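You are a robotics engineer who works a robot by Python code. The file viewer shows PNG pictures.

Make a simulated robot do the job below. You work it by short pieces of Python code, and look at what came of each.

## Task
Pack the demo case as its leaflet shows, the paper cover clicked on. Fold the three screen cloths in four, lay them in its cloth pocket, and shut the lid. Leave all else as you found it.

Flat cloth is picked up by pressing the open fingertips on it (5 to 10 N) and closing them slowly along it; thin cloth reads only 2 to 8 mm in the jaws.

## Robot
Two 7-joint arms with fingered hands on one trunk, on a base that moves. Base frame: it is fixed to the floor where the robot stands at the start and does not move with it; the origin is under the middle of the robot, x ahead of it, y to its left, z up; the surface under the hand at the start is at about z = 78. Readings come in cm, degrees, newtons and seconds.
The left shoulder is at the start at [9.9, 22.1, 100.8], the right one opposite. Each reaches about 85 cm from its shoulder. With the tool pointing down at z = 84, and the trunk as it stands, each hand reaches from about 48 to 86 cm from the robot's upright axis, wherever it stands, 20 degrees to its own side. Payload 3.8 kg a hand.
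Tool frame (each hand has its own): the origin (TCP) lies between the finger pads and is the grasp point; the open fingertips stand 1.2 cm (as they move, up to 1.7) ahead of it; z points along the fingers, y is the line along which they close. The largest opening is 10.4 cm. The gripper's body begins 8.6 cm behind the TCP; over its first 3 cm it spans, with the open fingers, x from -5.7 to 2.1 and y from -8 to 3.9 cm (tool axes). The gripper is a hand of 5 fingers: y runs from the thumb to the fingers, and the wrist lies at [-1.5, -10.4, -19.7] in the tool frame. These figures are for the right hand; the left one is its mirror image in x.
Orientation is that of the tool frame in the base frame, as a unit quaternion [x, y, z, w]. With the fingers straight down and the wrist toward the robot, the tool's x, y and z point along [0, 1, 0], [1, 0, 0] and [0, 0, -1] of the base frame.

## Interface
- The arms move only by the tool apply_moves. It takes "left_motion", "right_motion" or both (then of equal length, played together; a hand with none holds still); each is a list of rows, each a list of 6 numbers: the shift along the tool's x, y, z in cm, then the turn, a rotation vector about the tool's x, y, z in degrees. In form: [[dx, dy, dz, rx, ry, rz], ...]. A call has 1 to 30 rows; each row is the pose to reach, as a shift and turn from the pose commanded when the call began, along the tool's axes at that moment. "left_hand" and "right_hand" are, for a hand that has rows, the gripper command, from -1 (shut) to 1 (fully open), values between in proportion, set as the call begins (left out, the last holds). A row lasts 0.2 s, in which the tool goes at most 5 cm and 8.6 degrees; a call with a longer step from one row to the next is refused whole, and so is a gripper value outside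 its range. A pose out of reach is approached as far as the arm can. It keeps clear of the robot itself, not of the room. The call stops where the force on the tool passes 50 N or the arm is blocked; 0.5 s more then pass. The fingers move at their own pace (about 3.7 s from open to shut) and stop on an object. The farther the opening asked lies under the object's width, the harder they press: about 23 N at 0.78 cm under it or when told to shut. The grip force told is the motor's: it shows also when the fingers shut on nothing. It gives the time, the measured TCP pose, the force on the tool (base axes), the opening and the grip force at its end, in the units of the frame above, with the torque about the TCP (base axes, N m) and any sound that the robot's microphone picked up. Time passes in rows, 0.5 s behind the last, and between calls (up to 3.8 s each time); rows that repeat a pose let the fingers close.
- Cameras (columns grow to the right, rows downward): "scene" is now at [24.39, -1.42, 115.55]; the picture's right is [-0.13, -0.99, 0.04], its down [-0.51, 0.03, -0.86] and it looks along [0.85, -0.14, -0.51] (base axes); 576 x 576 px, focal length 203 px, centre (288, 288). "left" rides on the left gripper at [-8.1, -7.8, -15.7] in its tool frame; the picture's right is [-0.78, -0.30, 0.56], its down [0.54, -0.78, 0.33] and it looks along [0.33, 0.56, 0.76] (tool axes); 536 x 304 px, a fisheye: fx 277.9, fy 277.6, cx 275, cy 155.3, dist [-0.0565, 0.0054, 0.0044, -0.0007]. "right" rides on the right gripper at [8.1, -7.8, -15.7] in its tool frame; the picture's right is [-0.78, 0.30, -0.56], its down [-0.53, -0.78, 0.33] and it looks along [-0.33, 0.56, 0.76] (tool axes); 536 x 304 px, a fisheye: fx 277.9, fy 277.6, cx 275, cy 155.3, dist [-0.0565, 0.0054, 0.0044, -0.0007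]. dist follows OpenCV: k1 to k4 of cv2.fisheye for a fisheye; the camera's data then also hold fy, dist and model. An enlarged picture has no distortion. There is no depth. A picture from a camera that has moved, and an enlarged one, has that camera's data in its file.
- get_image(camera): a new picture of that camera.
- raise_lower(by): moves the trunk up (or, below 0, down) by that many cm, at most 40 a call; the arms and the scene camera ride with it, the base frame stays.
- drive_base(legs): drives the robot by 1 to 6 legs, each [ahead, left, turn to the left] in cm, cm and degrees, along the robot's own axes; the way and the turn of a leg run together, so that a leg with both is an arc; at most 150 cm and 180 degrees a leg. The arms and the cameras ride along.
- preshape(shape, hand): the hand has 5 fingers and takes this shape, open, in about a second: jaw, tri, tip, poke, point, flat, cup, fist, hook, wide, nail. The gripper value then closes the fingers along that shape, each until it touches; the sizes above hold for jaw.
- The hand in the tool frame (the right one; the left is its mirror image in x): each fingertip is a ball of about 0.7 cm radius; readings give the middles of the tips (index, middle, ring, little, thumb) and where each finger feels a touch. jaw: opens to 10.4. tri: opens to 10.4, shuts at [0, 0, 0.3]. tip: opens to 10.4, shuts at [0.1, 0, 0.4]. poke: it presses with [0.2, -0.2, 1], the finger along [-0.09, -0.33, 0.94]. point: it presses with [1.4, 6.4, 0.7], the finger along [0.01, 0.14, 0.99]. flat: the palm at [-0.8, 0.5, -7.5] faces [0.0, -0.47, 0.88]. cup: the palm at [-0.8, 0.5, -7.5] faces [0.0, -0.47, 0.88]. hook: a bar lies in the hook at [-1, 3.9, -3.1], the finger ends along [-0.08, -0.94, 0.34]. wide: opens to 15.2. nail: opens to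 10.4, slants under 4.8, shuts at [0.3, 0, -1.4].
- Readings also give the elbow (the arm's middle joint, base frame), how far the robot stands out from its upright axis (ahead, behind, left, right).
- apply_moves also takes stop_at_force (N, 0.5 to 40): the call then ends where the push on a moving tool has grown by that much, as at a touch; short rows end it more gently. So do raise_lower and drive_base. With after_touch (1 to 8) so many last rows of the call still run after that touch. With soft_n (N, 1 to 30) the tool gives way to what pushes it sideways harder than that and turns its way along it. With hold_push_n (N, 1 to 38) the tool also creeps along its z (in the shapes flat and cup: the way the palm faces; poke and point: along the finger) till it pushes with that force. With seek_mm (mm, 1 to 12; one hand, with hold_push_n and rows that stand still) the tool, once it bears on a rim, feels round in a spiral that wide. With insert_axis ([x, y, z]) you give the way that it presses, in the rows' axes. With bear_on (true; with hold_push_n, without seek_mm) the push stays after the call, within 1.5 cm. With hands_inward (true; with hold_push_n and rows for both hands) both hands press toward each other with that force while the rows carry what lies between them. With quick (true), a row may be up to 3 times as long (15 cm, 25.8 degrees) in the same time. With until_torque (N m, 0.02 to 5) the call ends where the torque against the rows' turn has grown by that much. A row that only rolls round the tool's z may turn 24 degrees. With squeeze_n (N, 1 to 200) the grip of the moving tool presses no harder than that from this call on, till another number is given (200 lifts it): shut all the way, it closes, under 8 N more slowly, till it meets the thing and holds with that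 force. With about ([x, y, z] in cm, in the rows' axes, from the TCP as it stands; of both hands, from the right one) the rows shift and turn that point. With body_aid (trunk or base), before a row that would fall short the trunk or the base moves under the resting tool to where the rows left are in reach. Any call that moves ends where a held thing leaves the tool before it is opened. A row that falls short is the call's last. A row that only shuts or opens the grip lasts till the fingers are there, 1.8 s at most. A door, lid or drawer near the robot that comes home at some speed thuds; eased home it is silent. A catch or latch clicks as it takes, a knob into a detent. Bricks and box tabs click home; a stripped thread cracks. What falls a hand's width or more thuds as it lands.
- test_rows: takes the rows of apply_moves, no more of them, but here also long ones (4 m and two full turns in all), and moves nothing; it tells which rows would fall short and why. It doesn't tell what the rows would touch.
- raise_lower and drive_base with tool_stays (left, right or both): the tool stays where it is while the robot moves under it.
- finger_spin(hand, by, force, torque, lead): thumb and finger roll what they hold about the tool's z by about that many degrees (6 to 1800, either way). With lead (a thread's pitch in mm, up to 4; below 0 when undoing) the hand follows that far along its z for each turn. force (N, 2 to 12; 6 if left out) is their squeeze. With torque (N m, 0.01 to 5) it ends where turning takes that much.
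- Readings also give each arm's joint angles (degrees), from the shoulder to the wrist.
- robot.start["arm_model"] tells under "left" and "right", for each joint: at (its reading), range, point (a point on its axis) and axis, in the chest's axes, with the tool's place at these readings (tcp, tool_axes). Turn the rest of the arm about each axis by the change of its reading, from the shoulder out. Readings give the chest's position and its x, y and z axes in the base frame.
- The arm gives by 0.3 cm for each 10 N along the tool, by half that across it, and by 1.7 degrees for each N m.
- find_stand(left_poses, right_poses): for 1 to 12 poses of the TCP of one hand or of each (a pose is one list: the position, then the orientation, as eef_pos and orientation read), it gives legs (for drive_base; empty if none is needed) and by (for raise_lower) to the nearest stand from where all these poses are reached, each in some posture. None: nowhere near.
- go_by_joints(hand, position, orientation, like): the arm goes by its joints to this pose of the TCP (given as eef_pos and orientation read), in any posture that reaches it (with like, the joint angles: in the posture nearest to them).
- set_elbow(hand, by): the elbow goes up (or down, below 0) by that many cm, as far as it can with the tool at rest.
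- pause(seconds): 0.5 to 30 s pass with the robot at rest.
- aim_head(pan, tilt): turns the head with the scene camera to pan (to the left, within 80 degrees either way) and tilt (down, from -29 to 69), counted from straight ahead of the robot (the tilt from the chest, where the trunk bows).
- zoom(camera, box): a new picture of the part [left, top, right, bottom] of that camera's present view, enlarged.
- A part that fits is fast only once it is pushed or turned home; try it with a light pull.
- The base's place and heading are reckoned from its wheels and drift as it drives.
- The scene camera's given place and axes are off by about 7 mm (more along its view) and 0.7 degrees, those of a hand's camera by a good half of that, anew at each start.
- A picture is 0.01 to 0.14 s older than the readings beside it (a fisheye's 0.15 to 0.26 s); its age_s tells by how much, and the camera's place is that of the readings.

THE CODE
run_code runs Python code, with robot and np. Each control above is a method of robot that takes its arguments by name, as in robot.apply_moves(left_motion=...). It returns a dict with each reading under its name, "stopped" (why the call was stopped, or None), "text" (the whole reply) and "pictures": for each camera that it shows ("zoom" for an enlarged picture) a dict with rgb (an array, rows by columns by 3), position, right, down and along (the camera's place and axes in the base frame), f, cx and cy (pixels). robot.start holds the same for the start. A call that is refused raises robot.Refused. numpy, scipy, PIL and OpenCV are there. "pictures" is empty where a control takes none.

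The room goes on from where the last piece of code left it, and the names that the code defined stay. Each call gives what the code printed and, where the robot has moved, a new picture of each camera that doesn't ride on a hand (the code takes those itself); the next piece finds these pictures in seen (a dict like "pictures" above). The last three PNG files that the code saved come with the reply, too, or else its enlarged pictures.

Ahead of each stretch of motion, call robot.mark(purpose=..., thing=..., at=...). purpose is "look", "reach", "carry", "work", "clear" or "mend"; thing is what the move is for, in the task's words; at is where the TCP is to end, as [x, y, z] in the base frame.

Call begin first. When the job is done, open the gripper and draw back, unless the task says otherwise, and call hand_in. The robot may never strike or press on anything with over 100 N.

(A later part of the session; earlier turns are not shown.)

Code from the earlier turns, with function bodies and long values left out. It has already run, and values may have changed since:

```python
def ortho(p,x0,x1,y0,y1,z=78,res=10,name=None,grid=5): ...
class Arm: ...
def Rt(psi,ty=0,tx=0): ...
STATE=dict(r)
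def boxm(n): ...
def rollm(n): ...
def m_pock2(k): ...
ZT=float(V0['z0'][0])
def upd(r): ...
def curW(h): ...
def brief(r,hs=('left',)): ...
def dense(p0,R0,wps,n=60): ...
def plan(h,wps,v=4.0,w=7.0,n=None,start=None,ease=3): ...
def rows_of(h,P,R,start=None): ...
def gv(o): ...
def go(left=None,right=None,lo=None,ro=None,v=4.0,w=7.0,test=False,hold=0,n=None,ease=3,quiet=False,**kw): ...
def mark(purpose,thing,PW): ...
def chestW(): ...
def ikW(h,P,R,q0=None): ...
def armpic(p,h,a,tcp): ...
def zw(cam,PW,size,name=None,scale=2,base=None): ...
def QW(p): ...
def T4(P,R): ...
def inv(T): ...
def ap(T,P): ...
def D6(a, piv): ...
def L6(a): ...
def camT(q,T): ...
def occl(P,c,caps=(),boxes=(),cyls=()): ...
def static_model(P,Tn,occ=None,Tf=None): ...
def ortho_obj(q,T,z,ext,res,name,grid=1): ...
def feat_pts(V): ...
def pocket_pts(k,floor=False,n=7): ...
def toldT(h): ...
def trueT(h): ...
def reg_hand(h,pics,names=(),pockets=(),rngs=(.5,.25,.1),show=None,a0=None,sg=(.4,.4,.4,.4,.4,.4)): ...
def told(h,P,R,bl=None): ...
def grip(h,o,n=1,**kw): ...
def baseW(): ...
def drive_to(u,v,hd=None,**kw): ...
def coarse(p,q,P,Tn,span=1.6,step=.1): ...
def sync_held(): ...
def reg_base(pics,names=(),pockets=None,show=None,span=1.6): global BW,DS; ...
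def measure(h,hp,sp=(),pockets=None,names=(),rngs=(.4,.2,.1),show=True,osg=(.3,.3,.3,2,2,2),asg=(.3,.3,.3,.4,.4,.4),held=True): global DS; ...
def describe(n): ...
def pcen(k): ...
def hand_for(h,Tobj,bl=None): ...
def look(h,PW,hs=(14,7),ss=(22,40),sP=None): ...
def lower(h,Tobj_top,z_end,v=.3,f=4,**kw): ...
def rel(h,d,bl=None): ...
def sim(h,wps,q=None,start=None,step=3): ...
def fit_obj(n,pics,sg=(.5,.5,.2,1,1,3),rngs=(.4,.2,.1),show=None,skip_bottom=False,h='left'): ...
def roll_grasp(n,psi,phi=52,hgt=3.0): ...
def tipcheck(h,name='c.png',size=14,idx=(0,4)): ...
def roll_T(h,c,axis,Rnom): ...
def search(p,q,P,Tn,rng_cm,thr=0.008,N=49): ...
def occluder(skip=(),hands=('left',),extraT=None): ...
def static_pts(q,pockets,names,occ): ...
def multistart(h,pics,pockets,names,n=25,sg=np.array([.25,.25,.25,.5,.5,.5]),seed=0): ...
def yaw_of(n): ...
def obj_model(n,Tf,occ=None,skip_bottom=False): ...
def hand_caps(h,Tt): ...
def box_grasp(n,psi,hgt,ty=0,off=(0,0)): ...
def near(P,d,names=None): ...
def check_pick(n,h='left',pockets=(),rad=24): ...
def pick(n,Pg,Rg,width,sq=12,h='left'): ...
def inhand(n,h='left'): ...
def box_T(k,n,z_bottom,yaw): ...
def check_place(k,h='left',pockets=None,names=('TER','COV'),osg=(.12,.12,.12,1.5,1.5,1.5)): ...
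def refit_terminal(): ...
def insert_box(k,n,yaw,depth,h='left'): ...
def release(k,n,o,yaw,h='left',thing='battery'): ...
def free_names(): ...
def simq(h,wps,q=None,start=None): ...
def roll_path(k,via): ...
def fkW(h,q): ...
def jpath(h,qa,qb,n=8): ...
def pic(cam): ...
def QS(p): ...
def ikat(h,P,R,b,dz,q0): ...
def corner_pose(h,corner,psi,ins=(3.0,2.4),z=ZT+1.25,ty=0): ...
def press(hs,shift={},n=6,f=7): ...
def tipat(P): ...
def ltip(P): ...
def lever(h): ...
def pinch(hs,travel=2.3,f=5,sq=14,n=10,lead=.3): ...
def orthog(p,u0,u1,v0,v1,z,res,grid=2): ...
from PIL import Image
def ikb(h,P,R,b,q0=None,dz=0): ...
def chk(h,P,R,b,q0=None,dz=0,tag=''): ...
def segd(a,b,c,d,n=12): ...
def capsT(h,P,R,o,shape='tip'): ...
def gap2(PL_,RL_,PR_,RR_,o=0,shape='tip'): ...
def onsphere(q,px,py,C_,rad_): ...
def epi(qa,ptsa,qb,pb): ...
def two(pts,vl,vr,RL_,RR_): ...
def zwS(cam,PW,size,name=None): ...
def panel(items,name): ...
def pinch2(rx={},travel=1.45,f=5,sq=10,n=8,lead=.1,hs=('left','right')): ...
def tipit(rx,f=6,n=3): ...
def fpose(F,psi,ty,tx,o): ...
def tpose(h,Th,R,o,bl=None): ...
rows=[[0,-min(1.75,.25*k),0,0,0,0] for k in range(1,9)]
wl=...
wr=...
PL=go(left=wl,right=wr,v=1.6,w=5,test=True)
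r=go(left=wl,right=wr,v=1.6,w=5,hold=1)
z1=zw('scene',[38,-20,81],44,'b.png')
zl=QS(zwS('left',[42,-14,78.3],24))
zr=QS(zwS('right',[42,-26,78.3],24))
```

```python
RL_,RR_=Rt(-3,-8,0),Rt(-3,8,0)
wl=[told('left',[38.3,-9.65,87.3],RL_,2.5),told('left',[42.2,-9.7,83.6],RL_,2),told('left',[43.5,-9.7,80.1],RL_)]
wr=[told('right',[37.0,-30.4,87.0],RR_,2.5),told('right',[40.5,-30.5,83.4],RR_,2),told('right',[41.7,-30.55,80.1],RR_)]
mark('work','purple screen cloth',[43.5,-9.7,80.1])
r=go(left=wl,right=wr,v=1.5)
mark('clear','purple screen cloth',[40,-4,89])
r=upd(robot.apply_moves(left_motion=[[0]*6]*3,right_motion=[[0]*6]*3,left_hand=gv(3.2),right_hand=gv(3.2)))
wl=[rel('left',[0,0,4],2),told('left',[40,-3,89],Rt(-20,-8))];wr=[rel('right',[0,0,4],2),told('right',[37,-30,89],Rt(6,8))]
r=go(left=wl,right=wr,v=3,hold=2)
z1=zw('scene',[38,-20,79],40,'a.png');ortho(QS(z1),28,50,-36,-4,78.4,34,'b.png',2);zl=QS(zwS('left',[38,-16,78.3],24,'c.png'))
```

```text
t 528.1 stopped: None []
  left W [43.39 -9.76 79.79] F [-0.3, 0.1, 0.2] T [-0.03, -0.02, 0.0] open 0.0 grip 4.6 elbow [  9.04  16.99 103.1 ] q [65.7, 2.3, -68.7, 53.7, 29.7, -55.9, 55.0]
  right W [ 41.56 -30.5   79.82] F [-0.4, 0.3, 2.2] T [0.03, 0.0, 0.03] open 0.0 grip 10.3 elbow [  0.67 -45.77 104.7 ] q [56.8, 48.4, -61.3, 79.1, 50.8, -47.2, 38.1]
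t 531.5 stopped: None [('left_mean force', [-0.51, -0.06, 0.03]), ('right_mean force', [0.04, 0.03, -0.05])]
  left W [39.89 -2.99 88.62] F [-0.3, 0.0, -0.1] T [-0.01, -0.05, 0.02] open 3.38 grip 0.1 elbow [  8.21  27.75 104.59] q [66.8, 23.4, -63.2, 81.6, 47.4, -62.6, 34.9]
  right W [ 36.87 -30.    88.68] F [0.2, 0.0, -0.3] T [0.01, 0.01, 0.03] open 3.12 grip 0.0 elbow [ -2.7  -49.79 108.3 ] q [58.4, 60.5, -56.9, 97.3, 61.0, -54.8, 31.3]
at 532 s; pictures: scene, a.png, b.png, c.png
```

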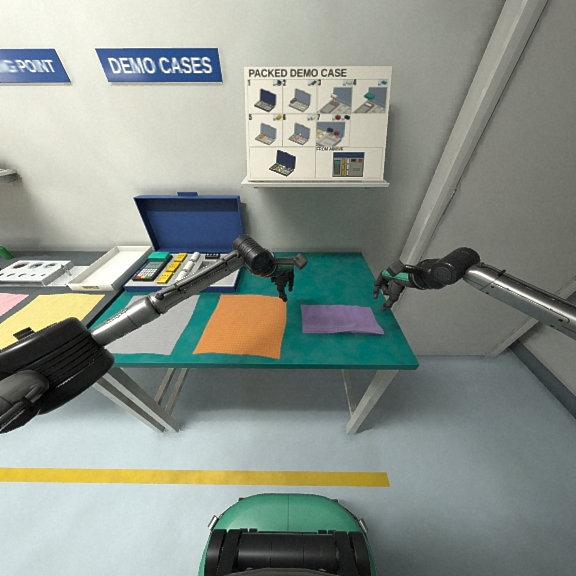

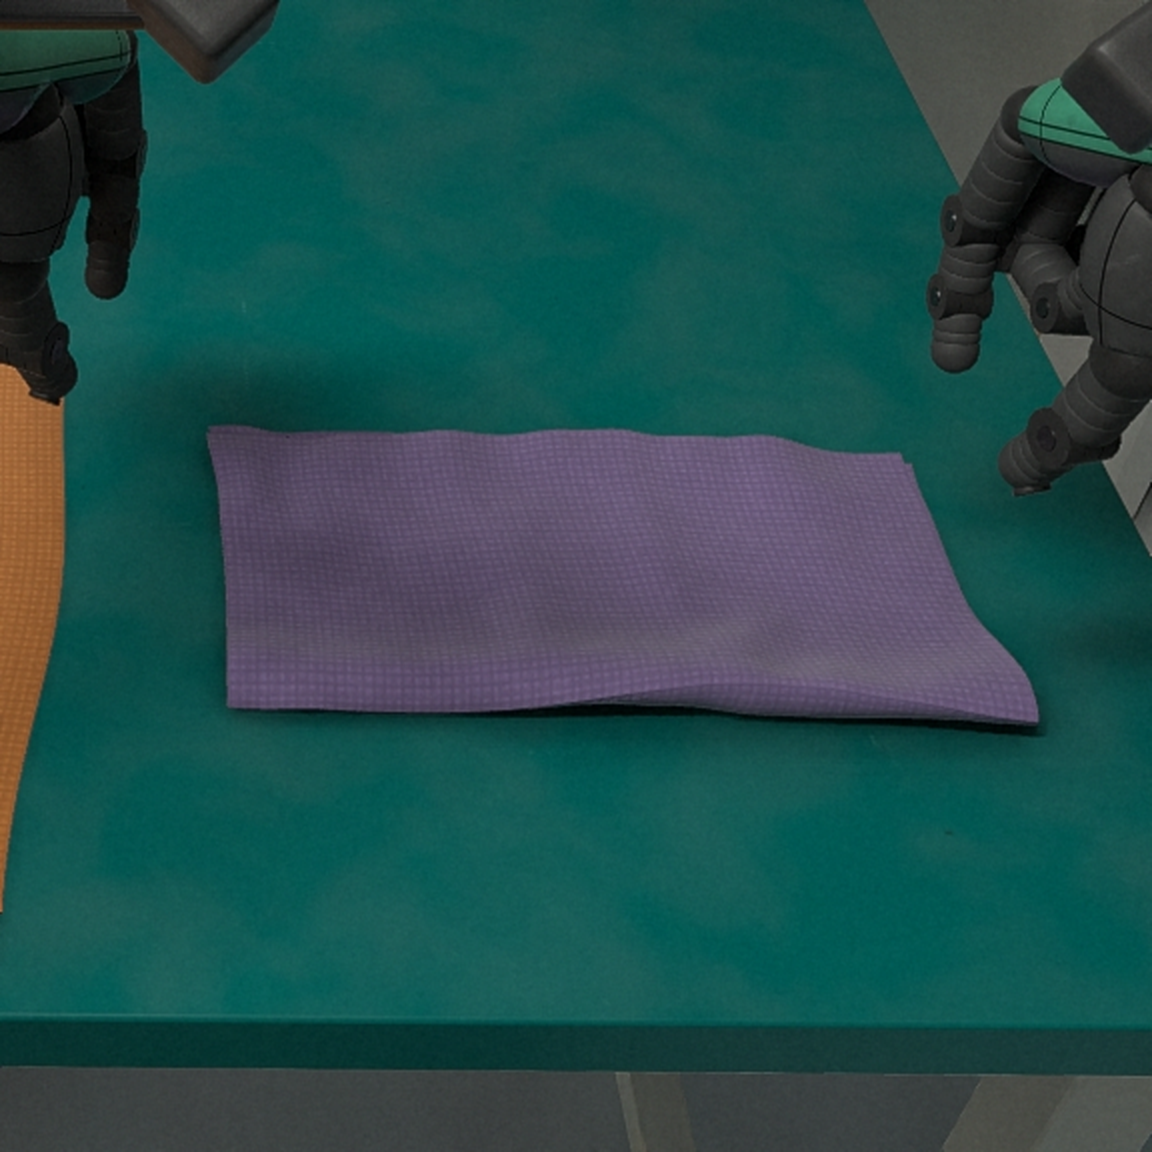

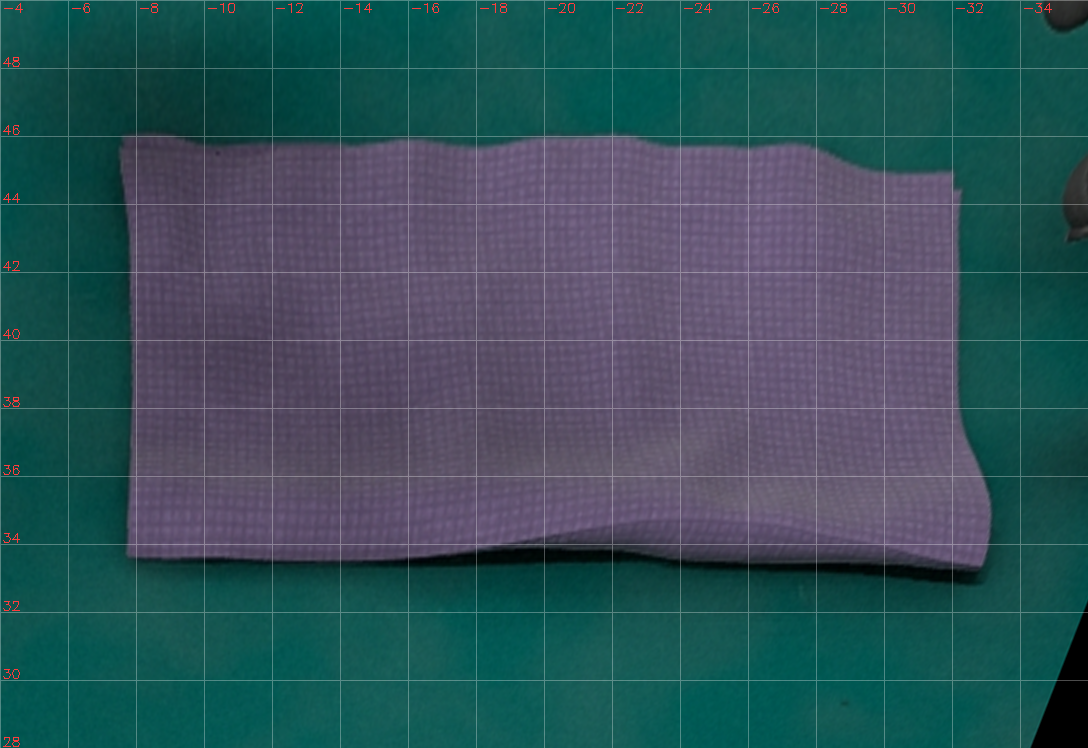

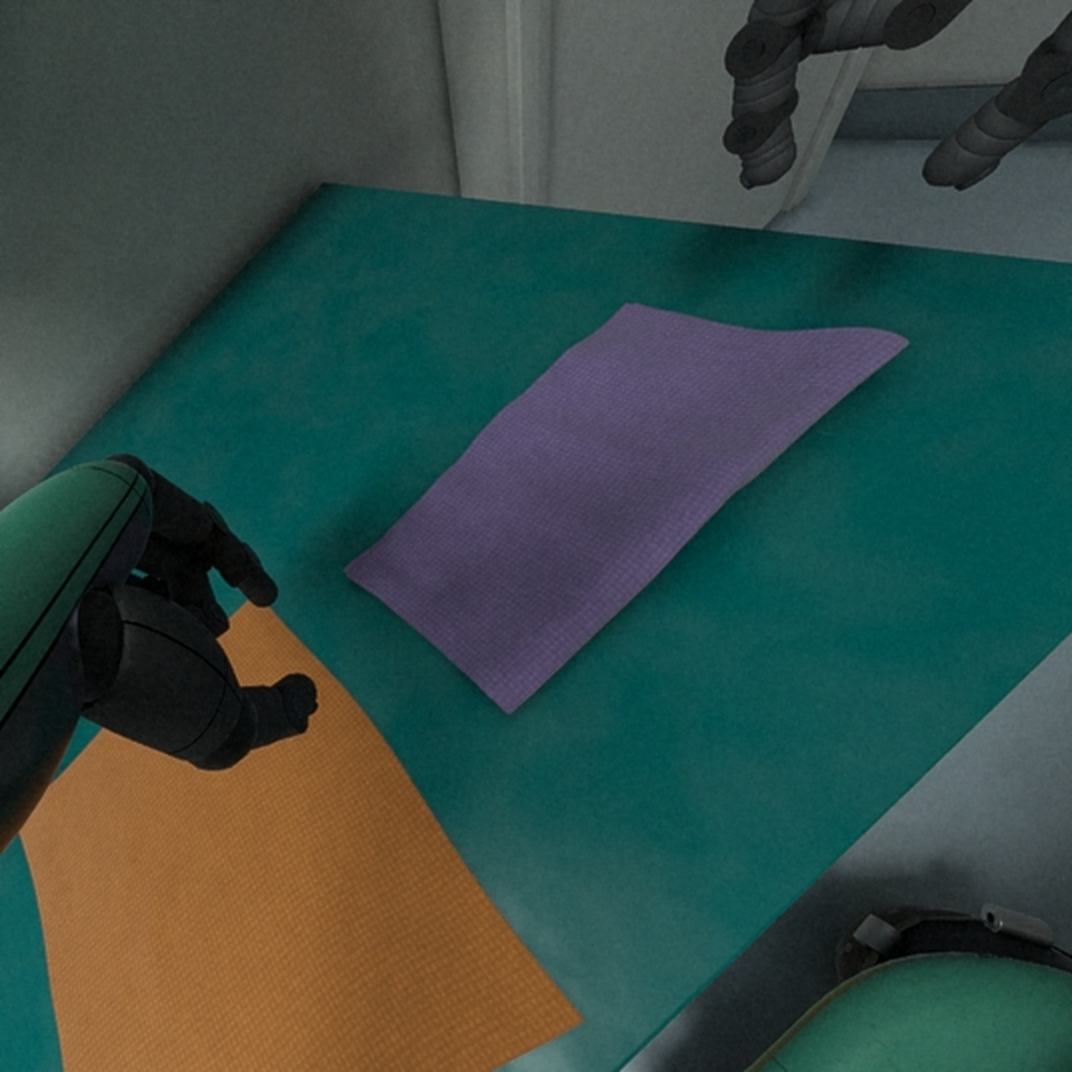

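```python
for b in [(-9,-4),(-12,-4),(-9,0)]:
    print(b)
    q=chk('right',[35,-9.5,79.2],Rt(0,0),b);chk('right',[34,-10,92],Rt(0,55),b,q);chk('right',[38,-12,105],Rt(10,60),b,q)
    q=chk('left',[41,-9,82],Rt(-75,-25),b);chk('left',[40,-8,84],Rt(-50,-45),b,q);chk('left',[38,-3,105],Rt(-10,-25),b,q)
print(gap2([40.5,-9,82],Rt(-75,-25),[34,-10,92],Rt(0,55)),gap2([40.5,-9,82],Rt(-90,0),[34,-10,92],Rt(0,55)),gap2([38,-3,105],Rt(0,0),[38,-12,105],Rt(0,60)),gap2([38,-3,105],Rt(-10,-20),[38,-12,105],Rt(10,60)))
```

```text
(-9, -4)
 r [35.  -9.5 79.2] [ 47.  37. -71. 116.  14. -82.  73.] err 0.01 m 28 elb [ 12. -41.  99.] wr [ 25. -11.  99.] d 38
 r [ 34 -10  92] [ 27.  65. -45. 129.  47. -26.  80.] err 0.01 m 15 elb [  2. -52. 105.] wr [ 24. -27. 102.] d 32
 r [ 38 -12 105] [ 38.  61. -30. 120.  93. -43.  47.] err 0.00 m 24 elb [  5. -51. 105.] wr [ 31. -31. 114.] d 36
 l [41 -9 82] [ 63.  11. -61.  56.  93. -73. -37.] err 0.01 m 34 elb [ 20.  21. 102.] wr [48.  4. 99.] d 57
 l [40 -8 84] [ 50.  19. -48.  69.  93. -67. -12.] err 0.00 m 42 elb [16. 26. 98.] wr [45. 10. 97.] d 54
 l [ 38  -3 105] [ 82.  46. -66. 120.  64. -70.  71.] err 0.01 m 24 elb [ 17.  37. 113.] wr [ 29.   8. 122.] d 36
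(-12, -4)
 r [35.  -9.5 79.2] [ 50.  36. -71. 111.  17. -79.  71.] err 0.01 m 33 elb [ 10. -41.  99.] wr [ 25. -11.  99.] d 40
 r [ 34 -10  92] [ 32.  62. -47. 123.  53. -27.  74.] err 0.01 m 21 elb [  1. -51. 104.] wr [ 24. -27. 102.] d 35
 r [ 38 -12 105] [ 42.  55. -31. 113.  92. -47.  44.] err 0.00 m 31 elb [  5. -49. 104.] wr [ 31. -31. 114.] d 39
 l [41 -9 82] [ 67.   4. -59.  40.  94. -75. -45.] err 0.01 m 27 elb [ 18.  18. 104.] wr [48.  4. 99.] d 60
 l [40 -8 84] [ 55.  14. -47.  58.  94. -69. -17.] err 0.01 m 37 elb [ 15.  23. 100.] wr [45. 10. 97.] d 57
 l [ 38  -3 105] [ 82.  43. -65. 114.  65. -69.  67.] err 0.00 m 30 elb [ 15.  36. 113.] wr [ 29.   8. 122.] d 39
(-9, 0)
 r [35.  -9.5 79.2] [ 45.  45. -69. 120.  16. -78.  71.] err 0.01 m 24 elb [ 10. -40. 100.] wr [ 25. -11.  99.] d 36
 r [ 34 -10  92] [ 30.  75. -49. 128.  58. -17.  74.] err 0.01 m 16 elb [  1. -50. 109.] wr [ 24. -27. 102.] d 33
 r [ 38 -12 105] [ 31.  64. -21. 118. 102. -45.  38.] err 0.00 m 26 elb [  3. -48. 106.] wr [ 31. -31. 114.] d 37
 l [41 -9 82] [ 65.   5. -62.  50.  92. -71. -36.] err 0.01 m 28 elb [ 21.  22. 103.] wr [48.  4. 99.] d 59
 l [40 -8 84] [ 52.  14. -51.  66.  92. -64. -10.] err 0.00 m 37 elb [17. 27. 98.] wr [45. 10. 97.] d 55
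 l [ 38  -3 105] [ 85.  39. -69. 117.  62. -71.  76.] err 0.00 m 27 elb [ 19.  38. 113.] wr [ 29.   8. 122.] d 37
(np.float64(5.5), (1, 11)) (np.float64(2.4), (1, 11)) (np.float64(4.9), (17, 17)) (np.float64(6.4), (7, 7))
at 532 s; pictures: none, as the robot has not moved
```

```python
mark('reach','purple screen cloth',[34.6,-9.6,79.2])
drive_to(-10,-3.8)
p1=zw('scene',[63,38,81],40);p2=zw('scene',[62,28,80],24)
reg_base([p1,p2],names=['TER','B1','B2','rC'],pockets=['C'],span=1.6)
wl=[told('left',[46,3,87],Rt(-70,-20))];wr=[told('right',[35,-11,86],Rt(0,0,.3),3),told('right',[34.6,-9.6,83],Rt(0,0,.3))]
go(left=wl,right=wr,test=True)
r=go(left=wl,right=wr,v=3.5,lo=4.5,ro=3.0,hold=1)
zl=QS(zwS('left',[38,-9,78.5],14,'b.png'));zr=QS(zwS('right',[36,-10,78.5],12,'c.png'));qs=QS(zw('scene',[38,-12,79],24))
panel([(zl,30,42,-16,-4,78.4,45),(zr,30,42,-16,-4,78.4,45),(qs,30,42,-16,-4,78.4,45)],'a.png')
```

```text
drove None 533.5 [-10.18  -3.42  -0.23]
s [ 1.73 -1.69 -0.1  -0.14  0.16  0.98] +- [0.07 0.11 0.05 0.04 0.04 0.06]
[('C', 25, 48, 0.068), ('TER', 33, 104, 0.018), ('B1', 28, 38, 0.056), ('B2', 32, 37, 0.05), ('rC', 20, 23, 0.041), ('C', 25, 48, 0.057)]
BW [-1.81  1.03 15.24] base [-8.45 -5.37  0.76]
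10 rows: every row is in reach
left 
t 536.5 stopped: None []
  left W [45.8   2.91 86.77] F [-0.3, 0.0, 0.0] T [-0.02, -0.04, 0.04] open 4.56 grip 0.2 elbow [ 19.18  27.7  104.29] q [64.6, 25.9, -53.9, 63.4, 94.0, -78.7, -39.6]
  right W [34.45 -9.66 82.8 ] F [0.3, 0.1, -0.1] T [0.0, 0.03, 0.03] open 2.96 grip 0.1 elbow [ 14.41 -42.63 100.11] q [51.2, 37.2, -72.6, 121.6, 17.5, -88.2, 75.8]
at 537 s; pictures: scene, b.png, c.png, a.png
```

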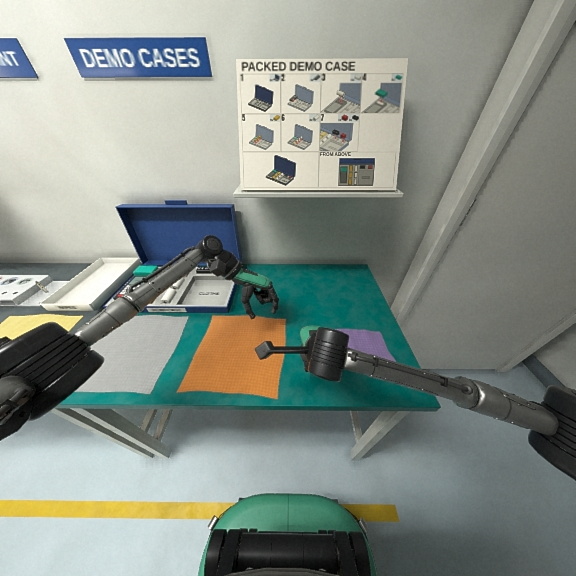

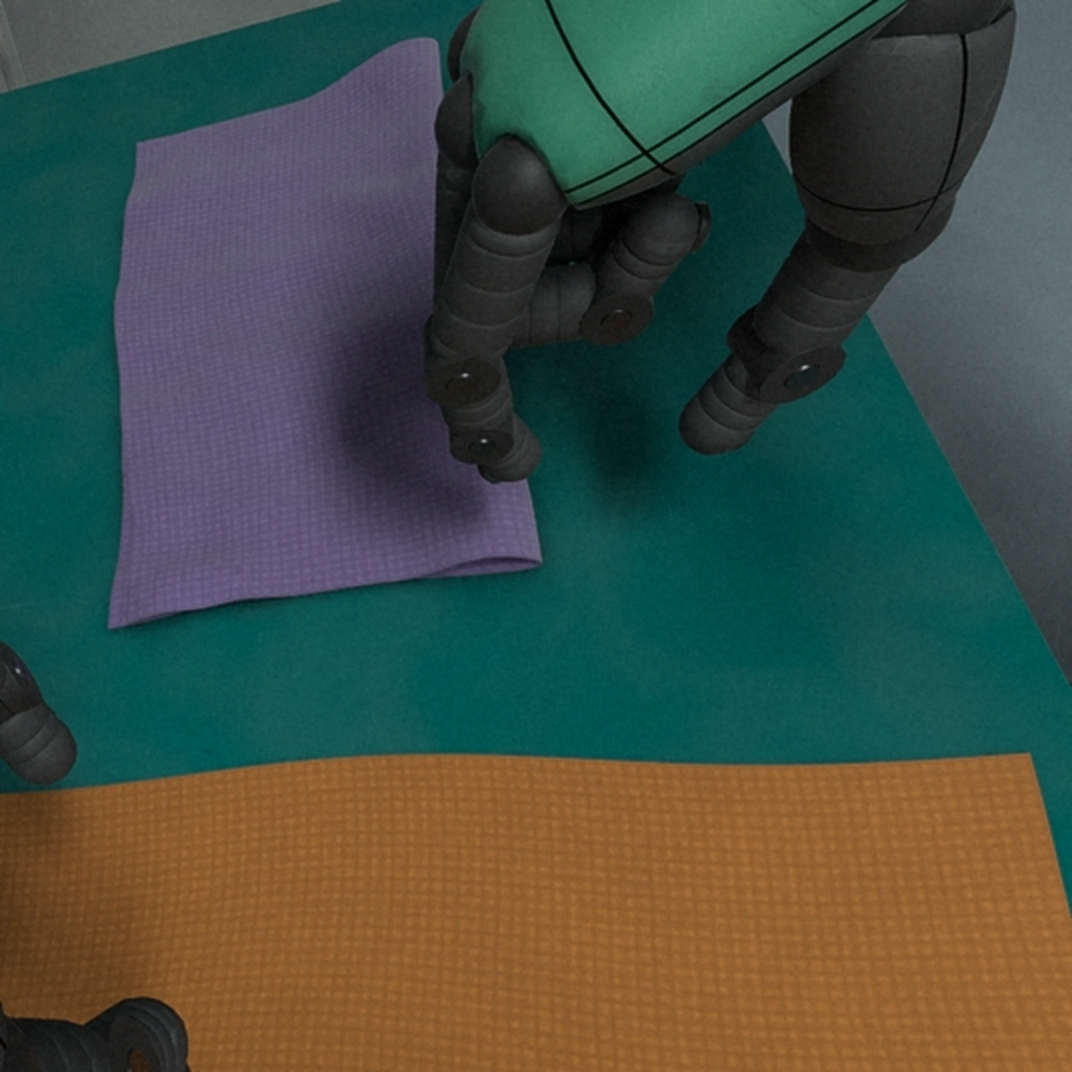

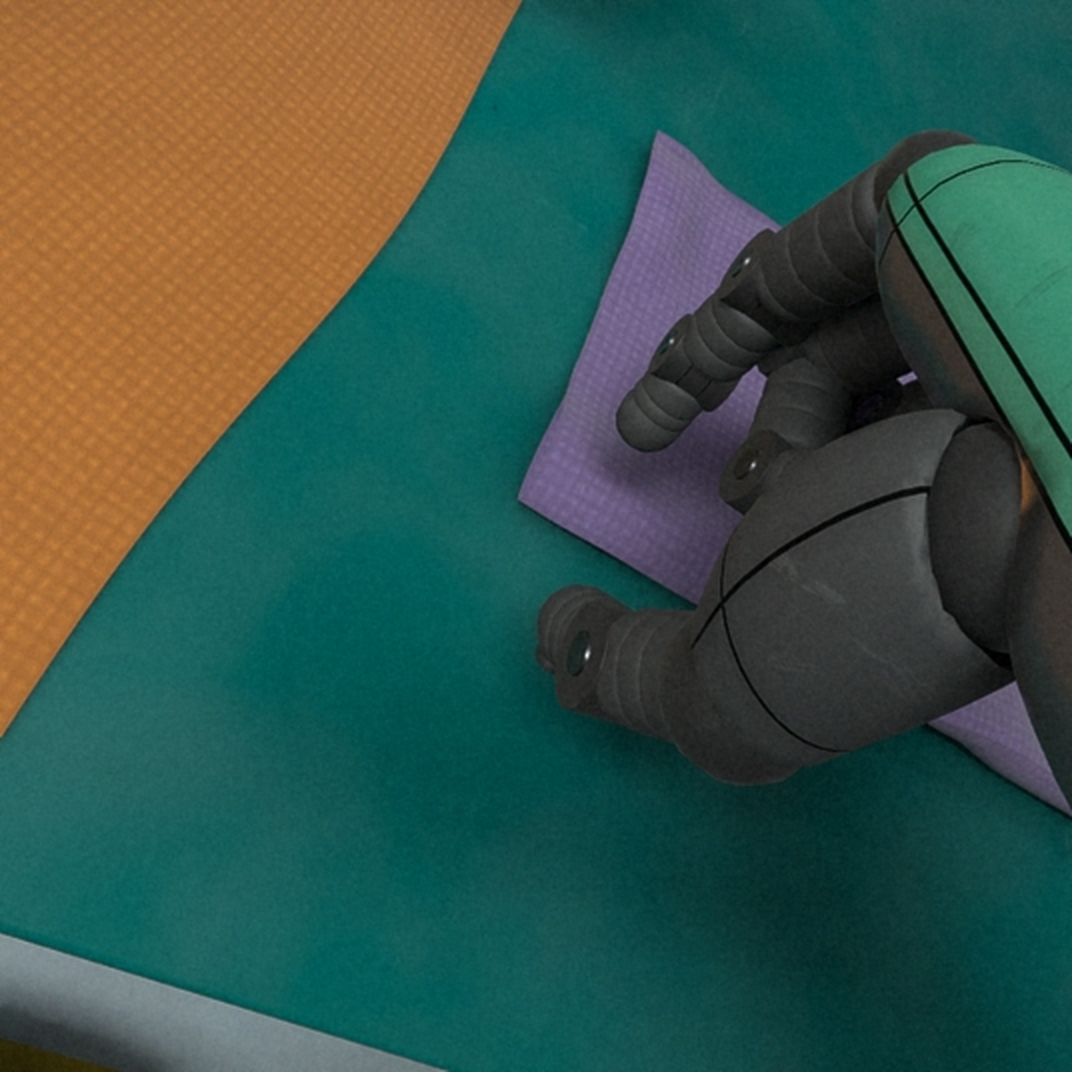

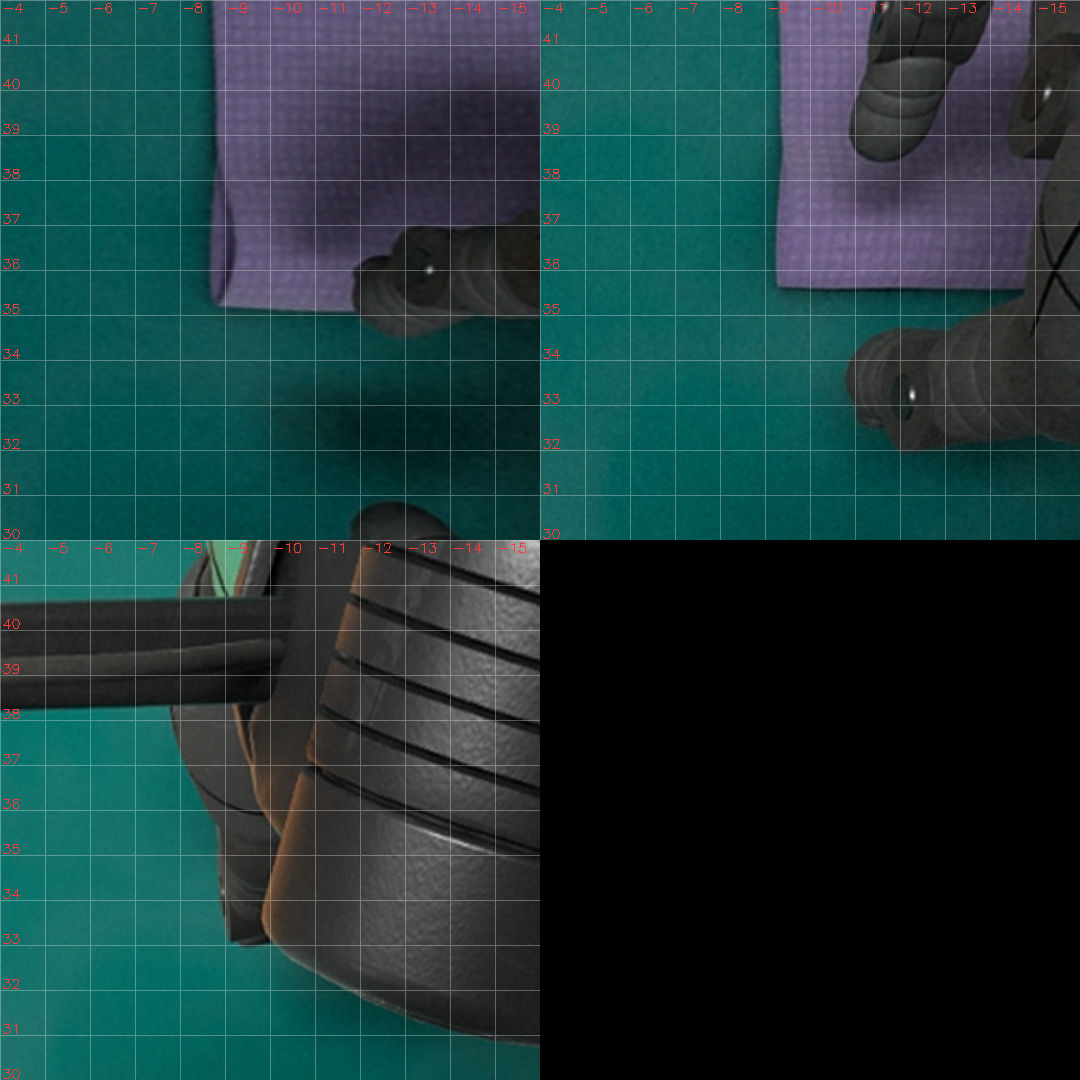

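```python
BW=np.array([0.27,-0.24,16.23]);DS=np.array([0,0,.03,-.1,-.06,0.])
print(baseW(),curW('left')[0],curW('right')[0])
zl=QS(zwS('left',[42,-9,78.5],9,'b.png'));zr=QS(zwS('right',[40,-9,78.5],14));zl2=QS(zwS('left',[39,-9,78.5],14));qs=QS(zw('scene',[36,8,78],40))
panel([(zl2,31,48,-14,-2,78.4,32),(zr,31,48,-14,-2,78.4,32)],'a.png');ortho(qs,21,54,-6,26,78.15,30,'c.png',2)
```

```text
[-10.21  -3.41  -0.23] [44.21  3.92 86.77] [32.64 -8.45 82.8 ]
at 537 s; pictures: b.png, a.png, c.png
```

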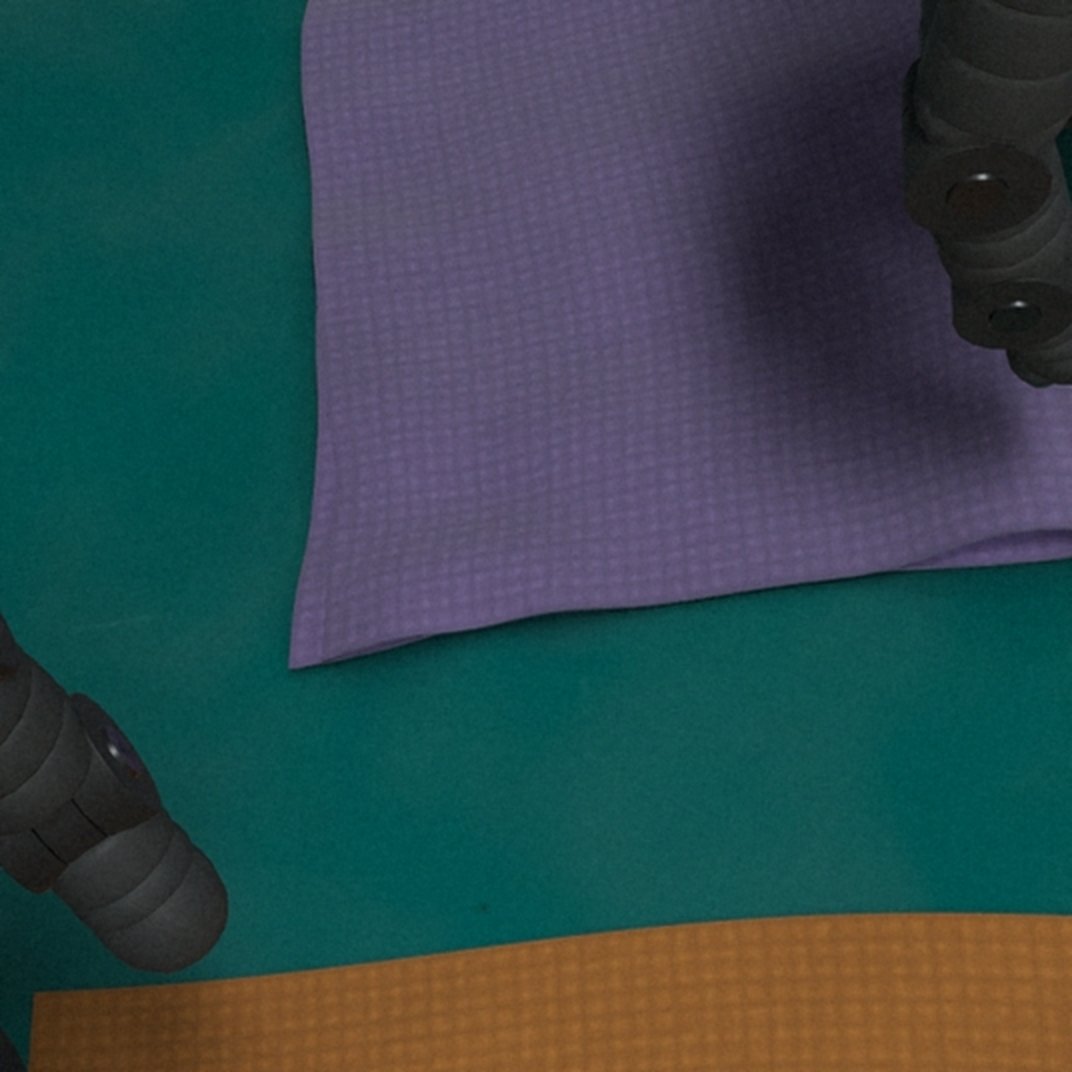

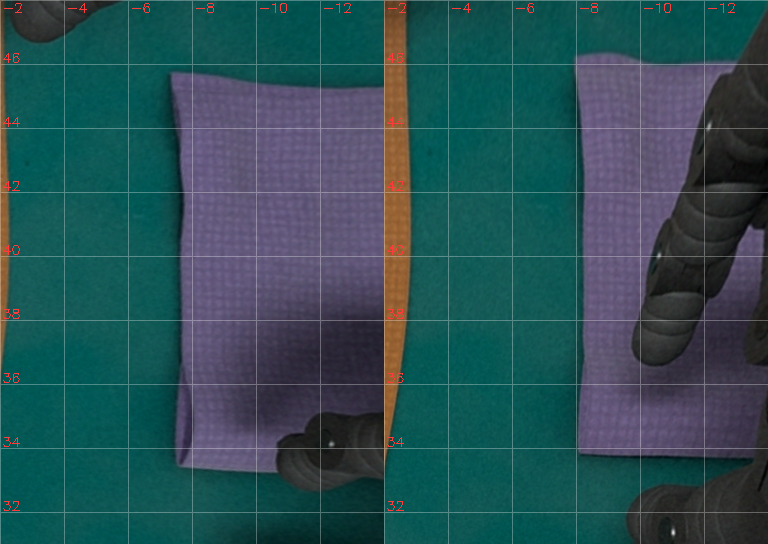

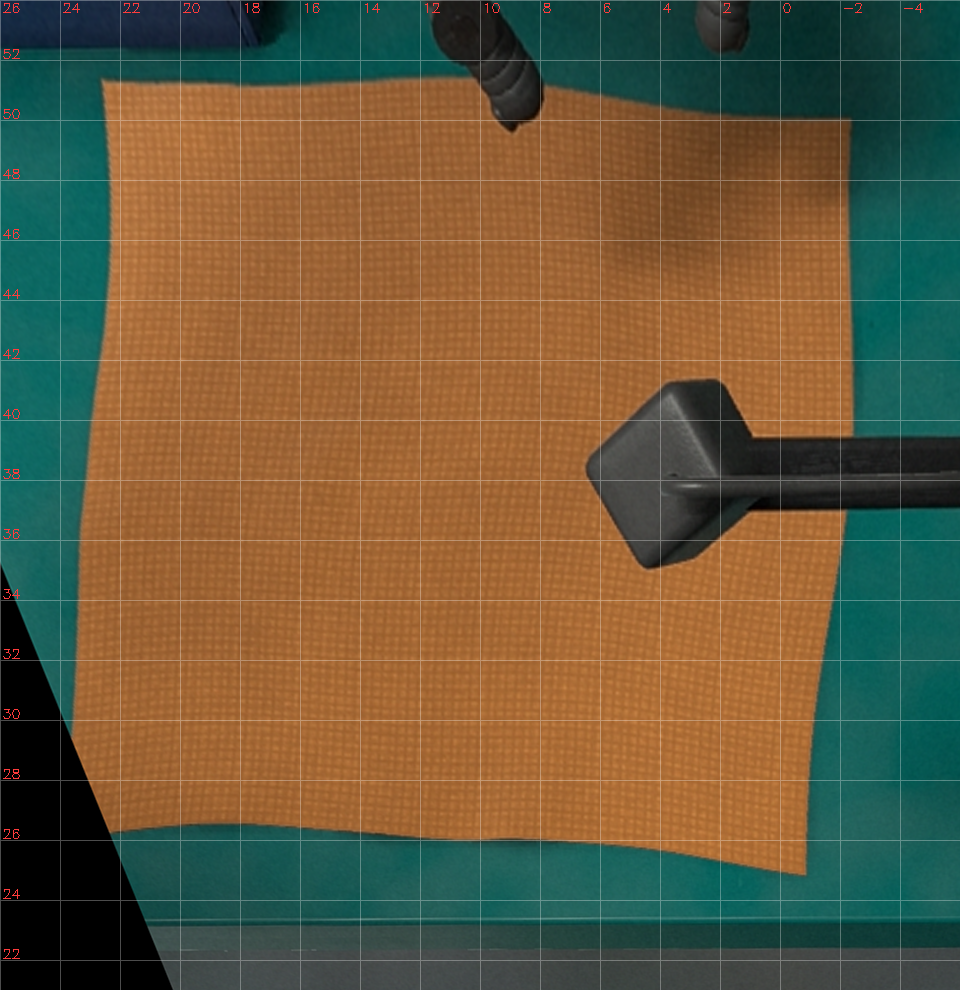

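```python
PRp=np.array([34.9,-9.9,ZT+1.85]);RR_=Rt(0,0,-.6)
mark('reach','purple screen cloth',PRp-[0,0,.5])
r=go(right=[told('right',PRp+[0,0,1.6],RR_,1),told('right',PRp,RR_)],v=1.5,ro=2.6,quiet=True)
r=press(('right',),n=4,f=5);lever('right');print(ap(trueT('right'),np.array(STATE['right_fingertips']))[[0,4]])
zwS('left',[35,-9,78.8],8,'a.png');
```

```text
t 538.9 stopped: None [('left_mean force', [-0.28, -0.02, -0.04]), ('right_mean force', [0.05, -0.04, 1.08]), ('right_touch', [[0.32, 2.24, 1.27], None, None, None, None])]
  right W [34.87 -9.88 79.09] F [0.4, -0.3, 6.0] T [0.02, -0.14, 0.01] open 2.44 grip 0.1 elbow [ 11.37 -41.48  99.7 ] q [49.4, 38.1, -73.1, 114.9, 16.2, -80.2, 73.2]
right F tool [-0.4  0.3 -6. ] load centre y 2.28
[[36.94 -9.92 79.07]
 [32.89 -9.84 79.12]]
at 539 s; pictures: scene, a.png
```

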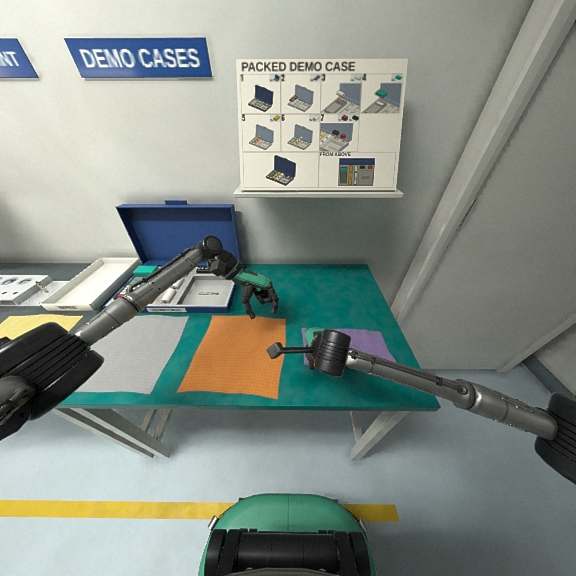

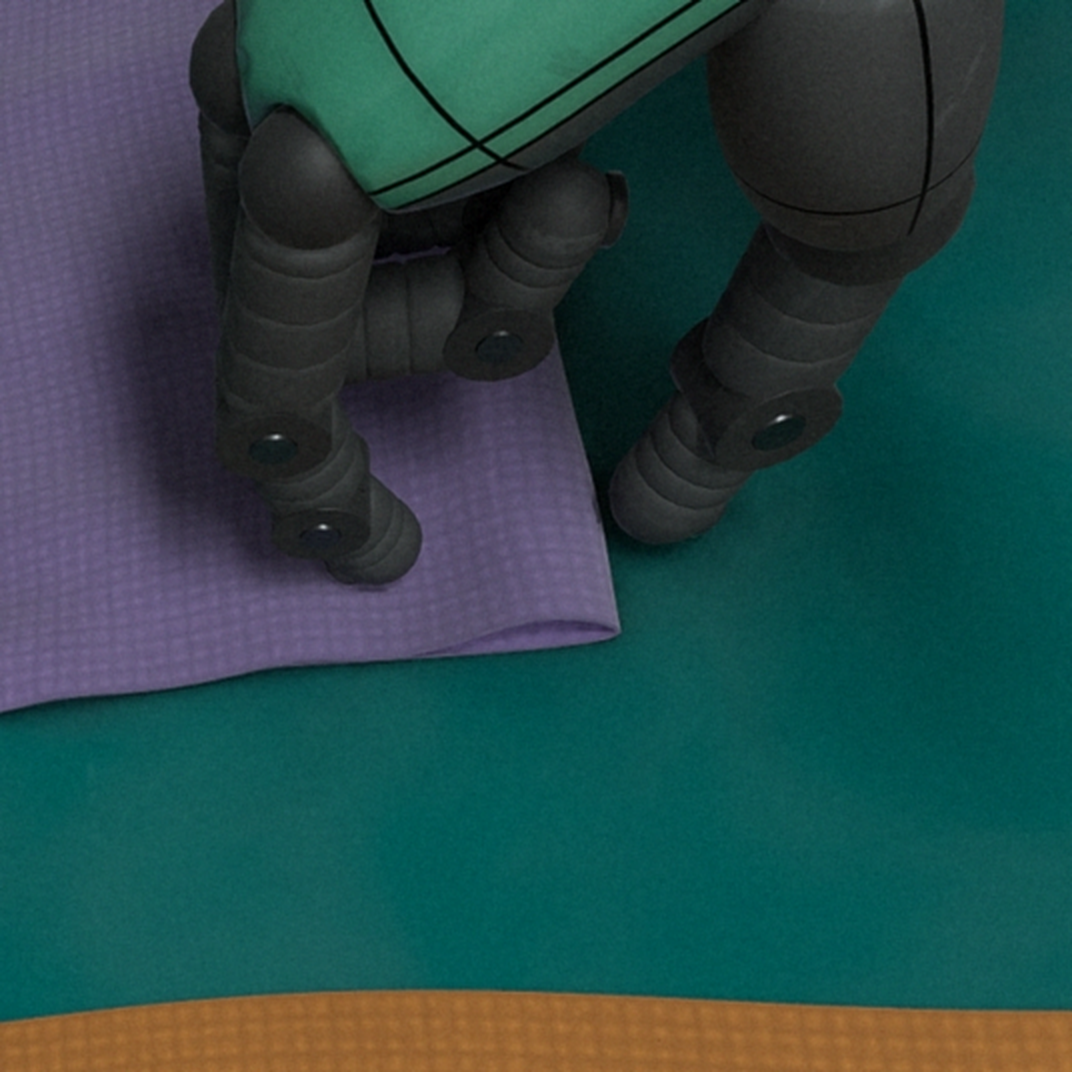

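```python
r=pinch2({'right':-.6},travel=1.45,f=5,n=9,lead=.1,hs=('right',))
zwS('left',[36,-9,78.8],8,'a.png');
```

```text
t 541.2 stopped: None [('left_mean force', [-0.1, 0.01, -0.04]), ('right_mean force', [-1.68, 0.57, 3.83])]
  right W [36.2  -9.73 79.1 ] F [-1.9, 1.4, 4.3] T [0.03, 0.03, 0.01] open 0.0 grip 10.2 elbow [ 11.72 -41.06  99.8 ] q [50.0, 37.2, -72.6, 112.5, 16.7, -78.7, 71.9]
[[ 36.31  -9.57  79.09]
 [ 35.72 -10.23  79.07]]
at 541 s; pictures: scene, a.png
```

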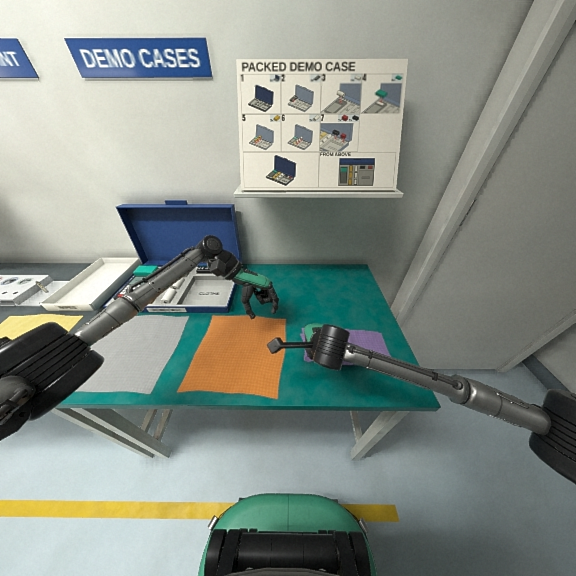

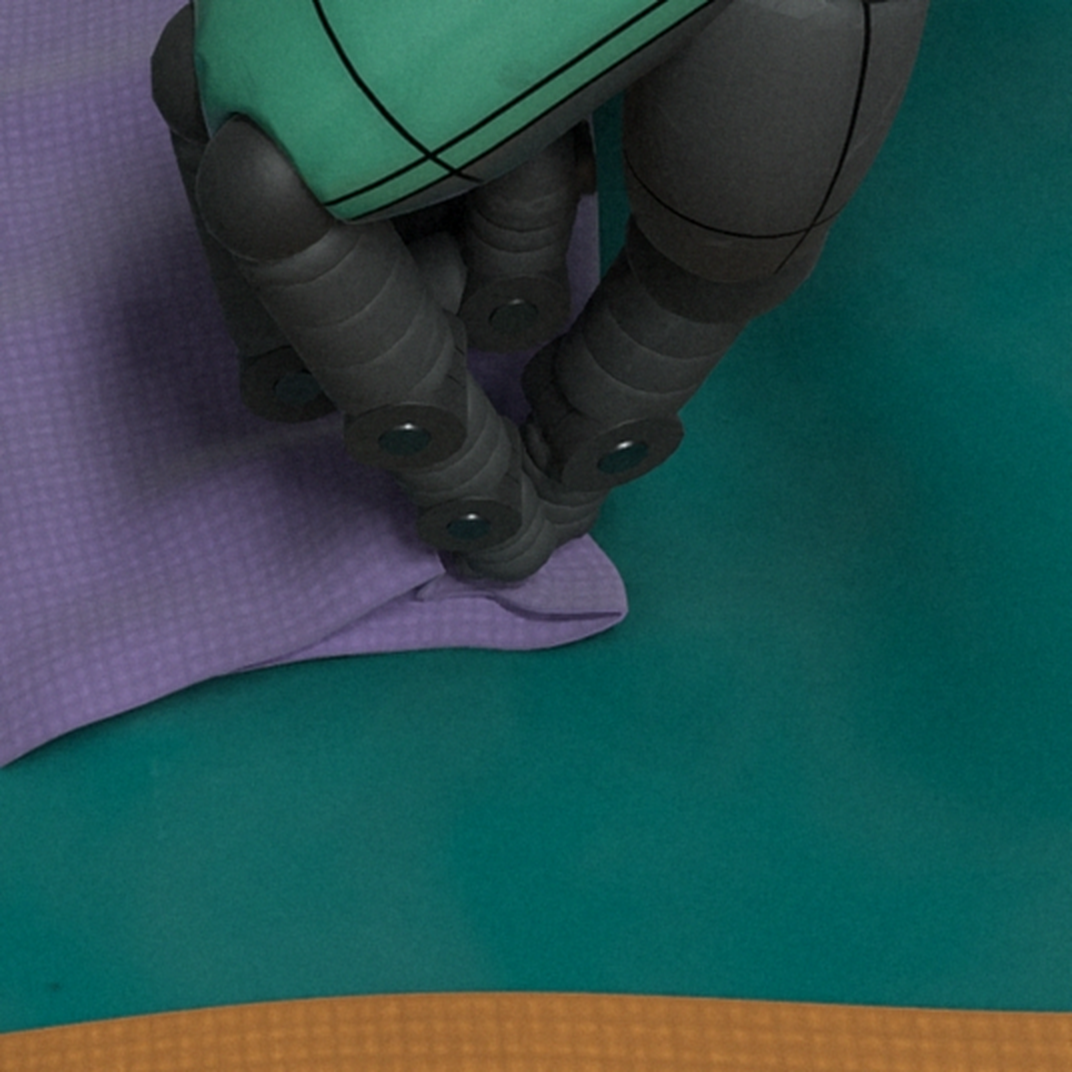

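```python
mark('mend','purple screen cloth',[31,-11,86])
wr=[rel('right',[0,0,2.5],1),told('right',[31,-11.5,86],Rt(0,25,10))]
r=go(right=wr,v=2,ro=3.6,hold=1)
zl=QS(zwS('left',[39,-9,78.5],11,'b.png'));zr=QS(zwS('right',[40,-9,78.5],12,'c.png'))
panel([(zl,31,48,-16,-4,78.4,40),(zr,31,48,-16,-4,78.4,40)],'a.png')
```

```text
t 543.3 stopped: None []
  right W [ 30.96 -11.64  85.45] F [0.0, -0.1, -0.2] T [0.05, -0.03, 0.02] open 3.52 grip 0.0 elbow [  2.91 -49.86 103.31] q [34.6, 60.8, -62.4, 135.7, 8.1, -56.8, 92.4]
at 543 s; pictures: scene, b.png, c.png, a.png
```

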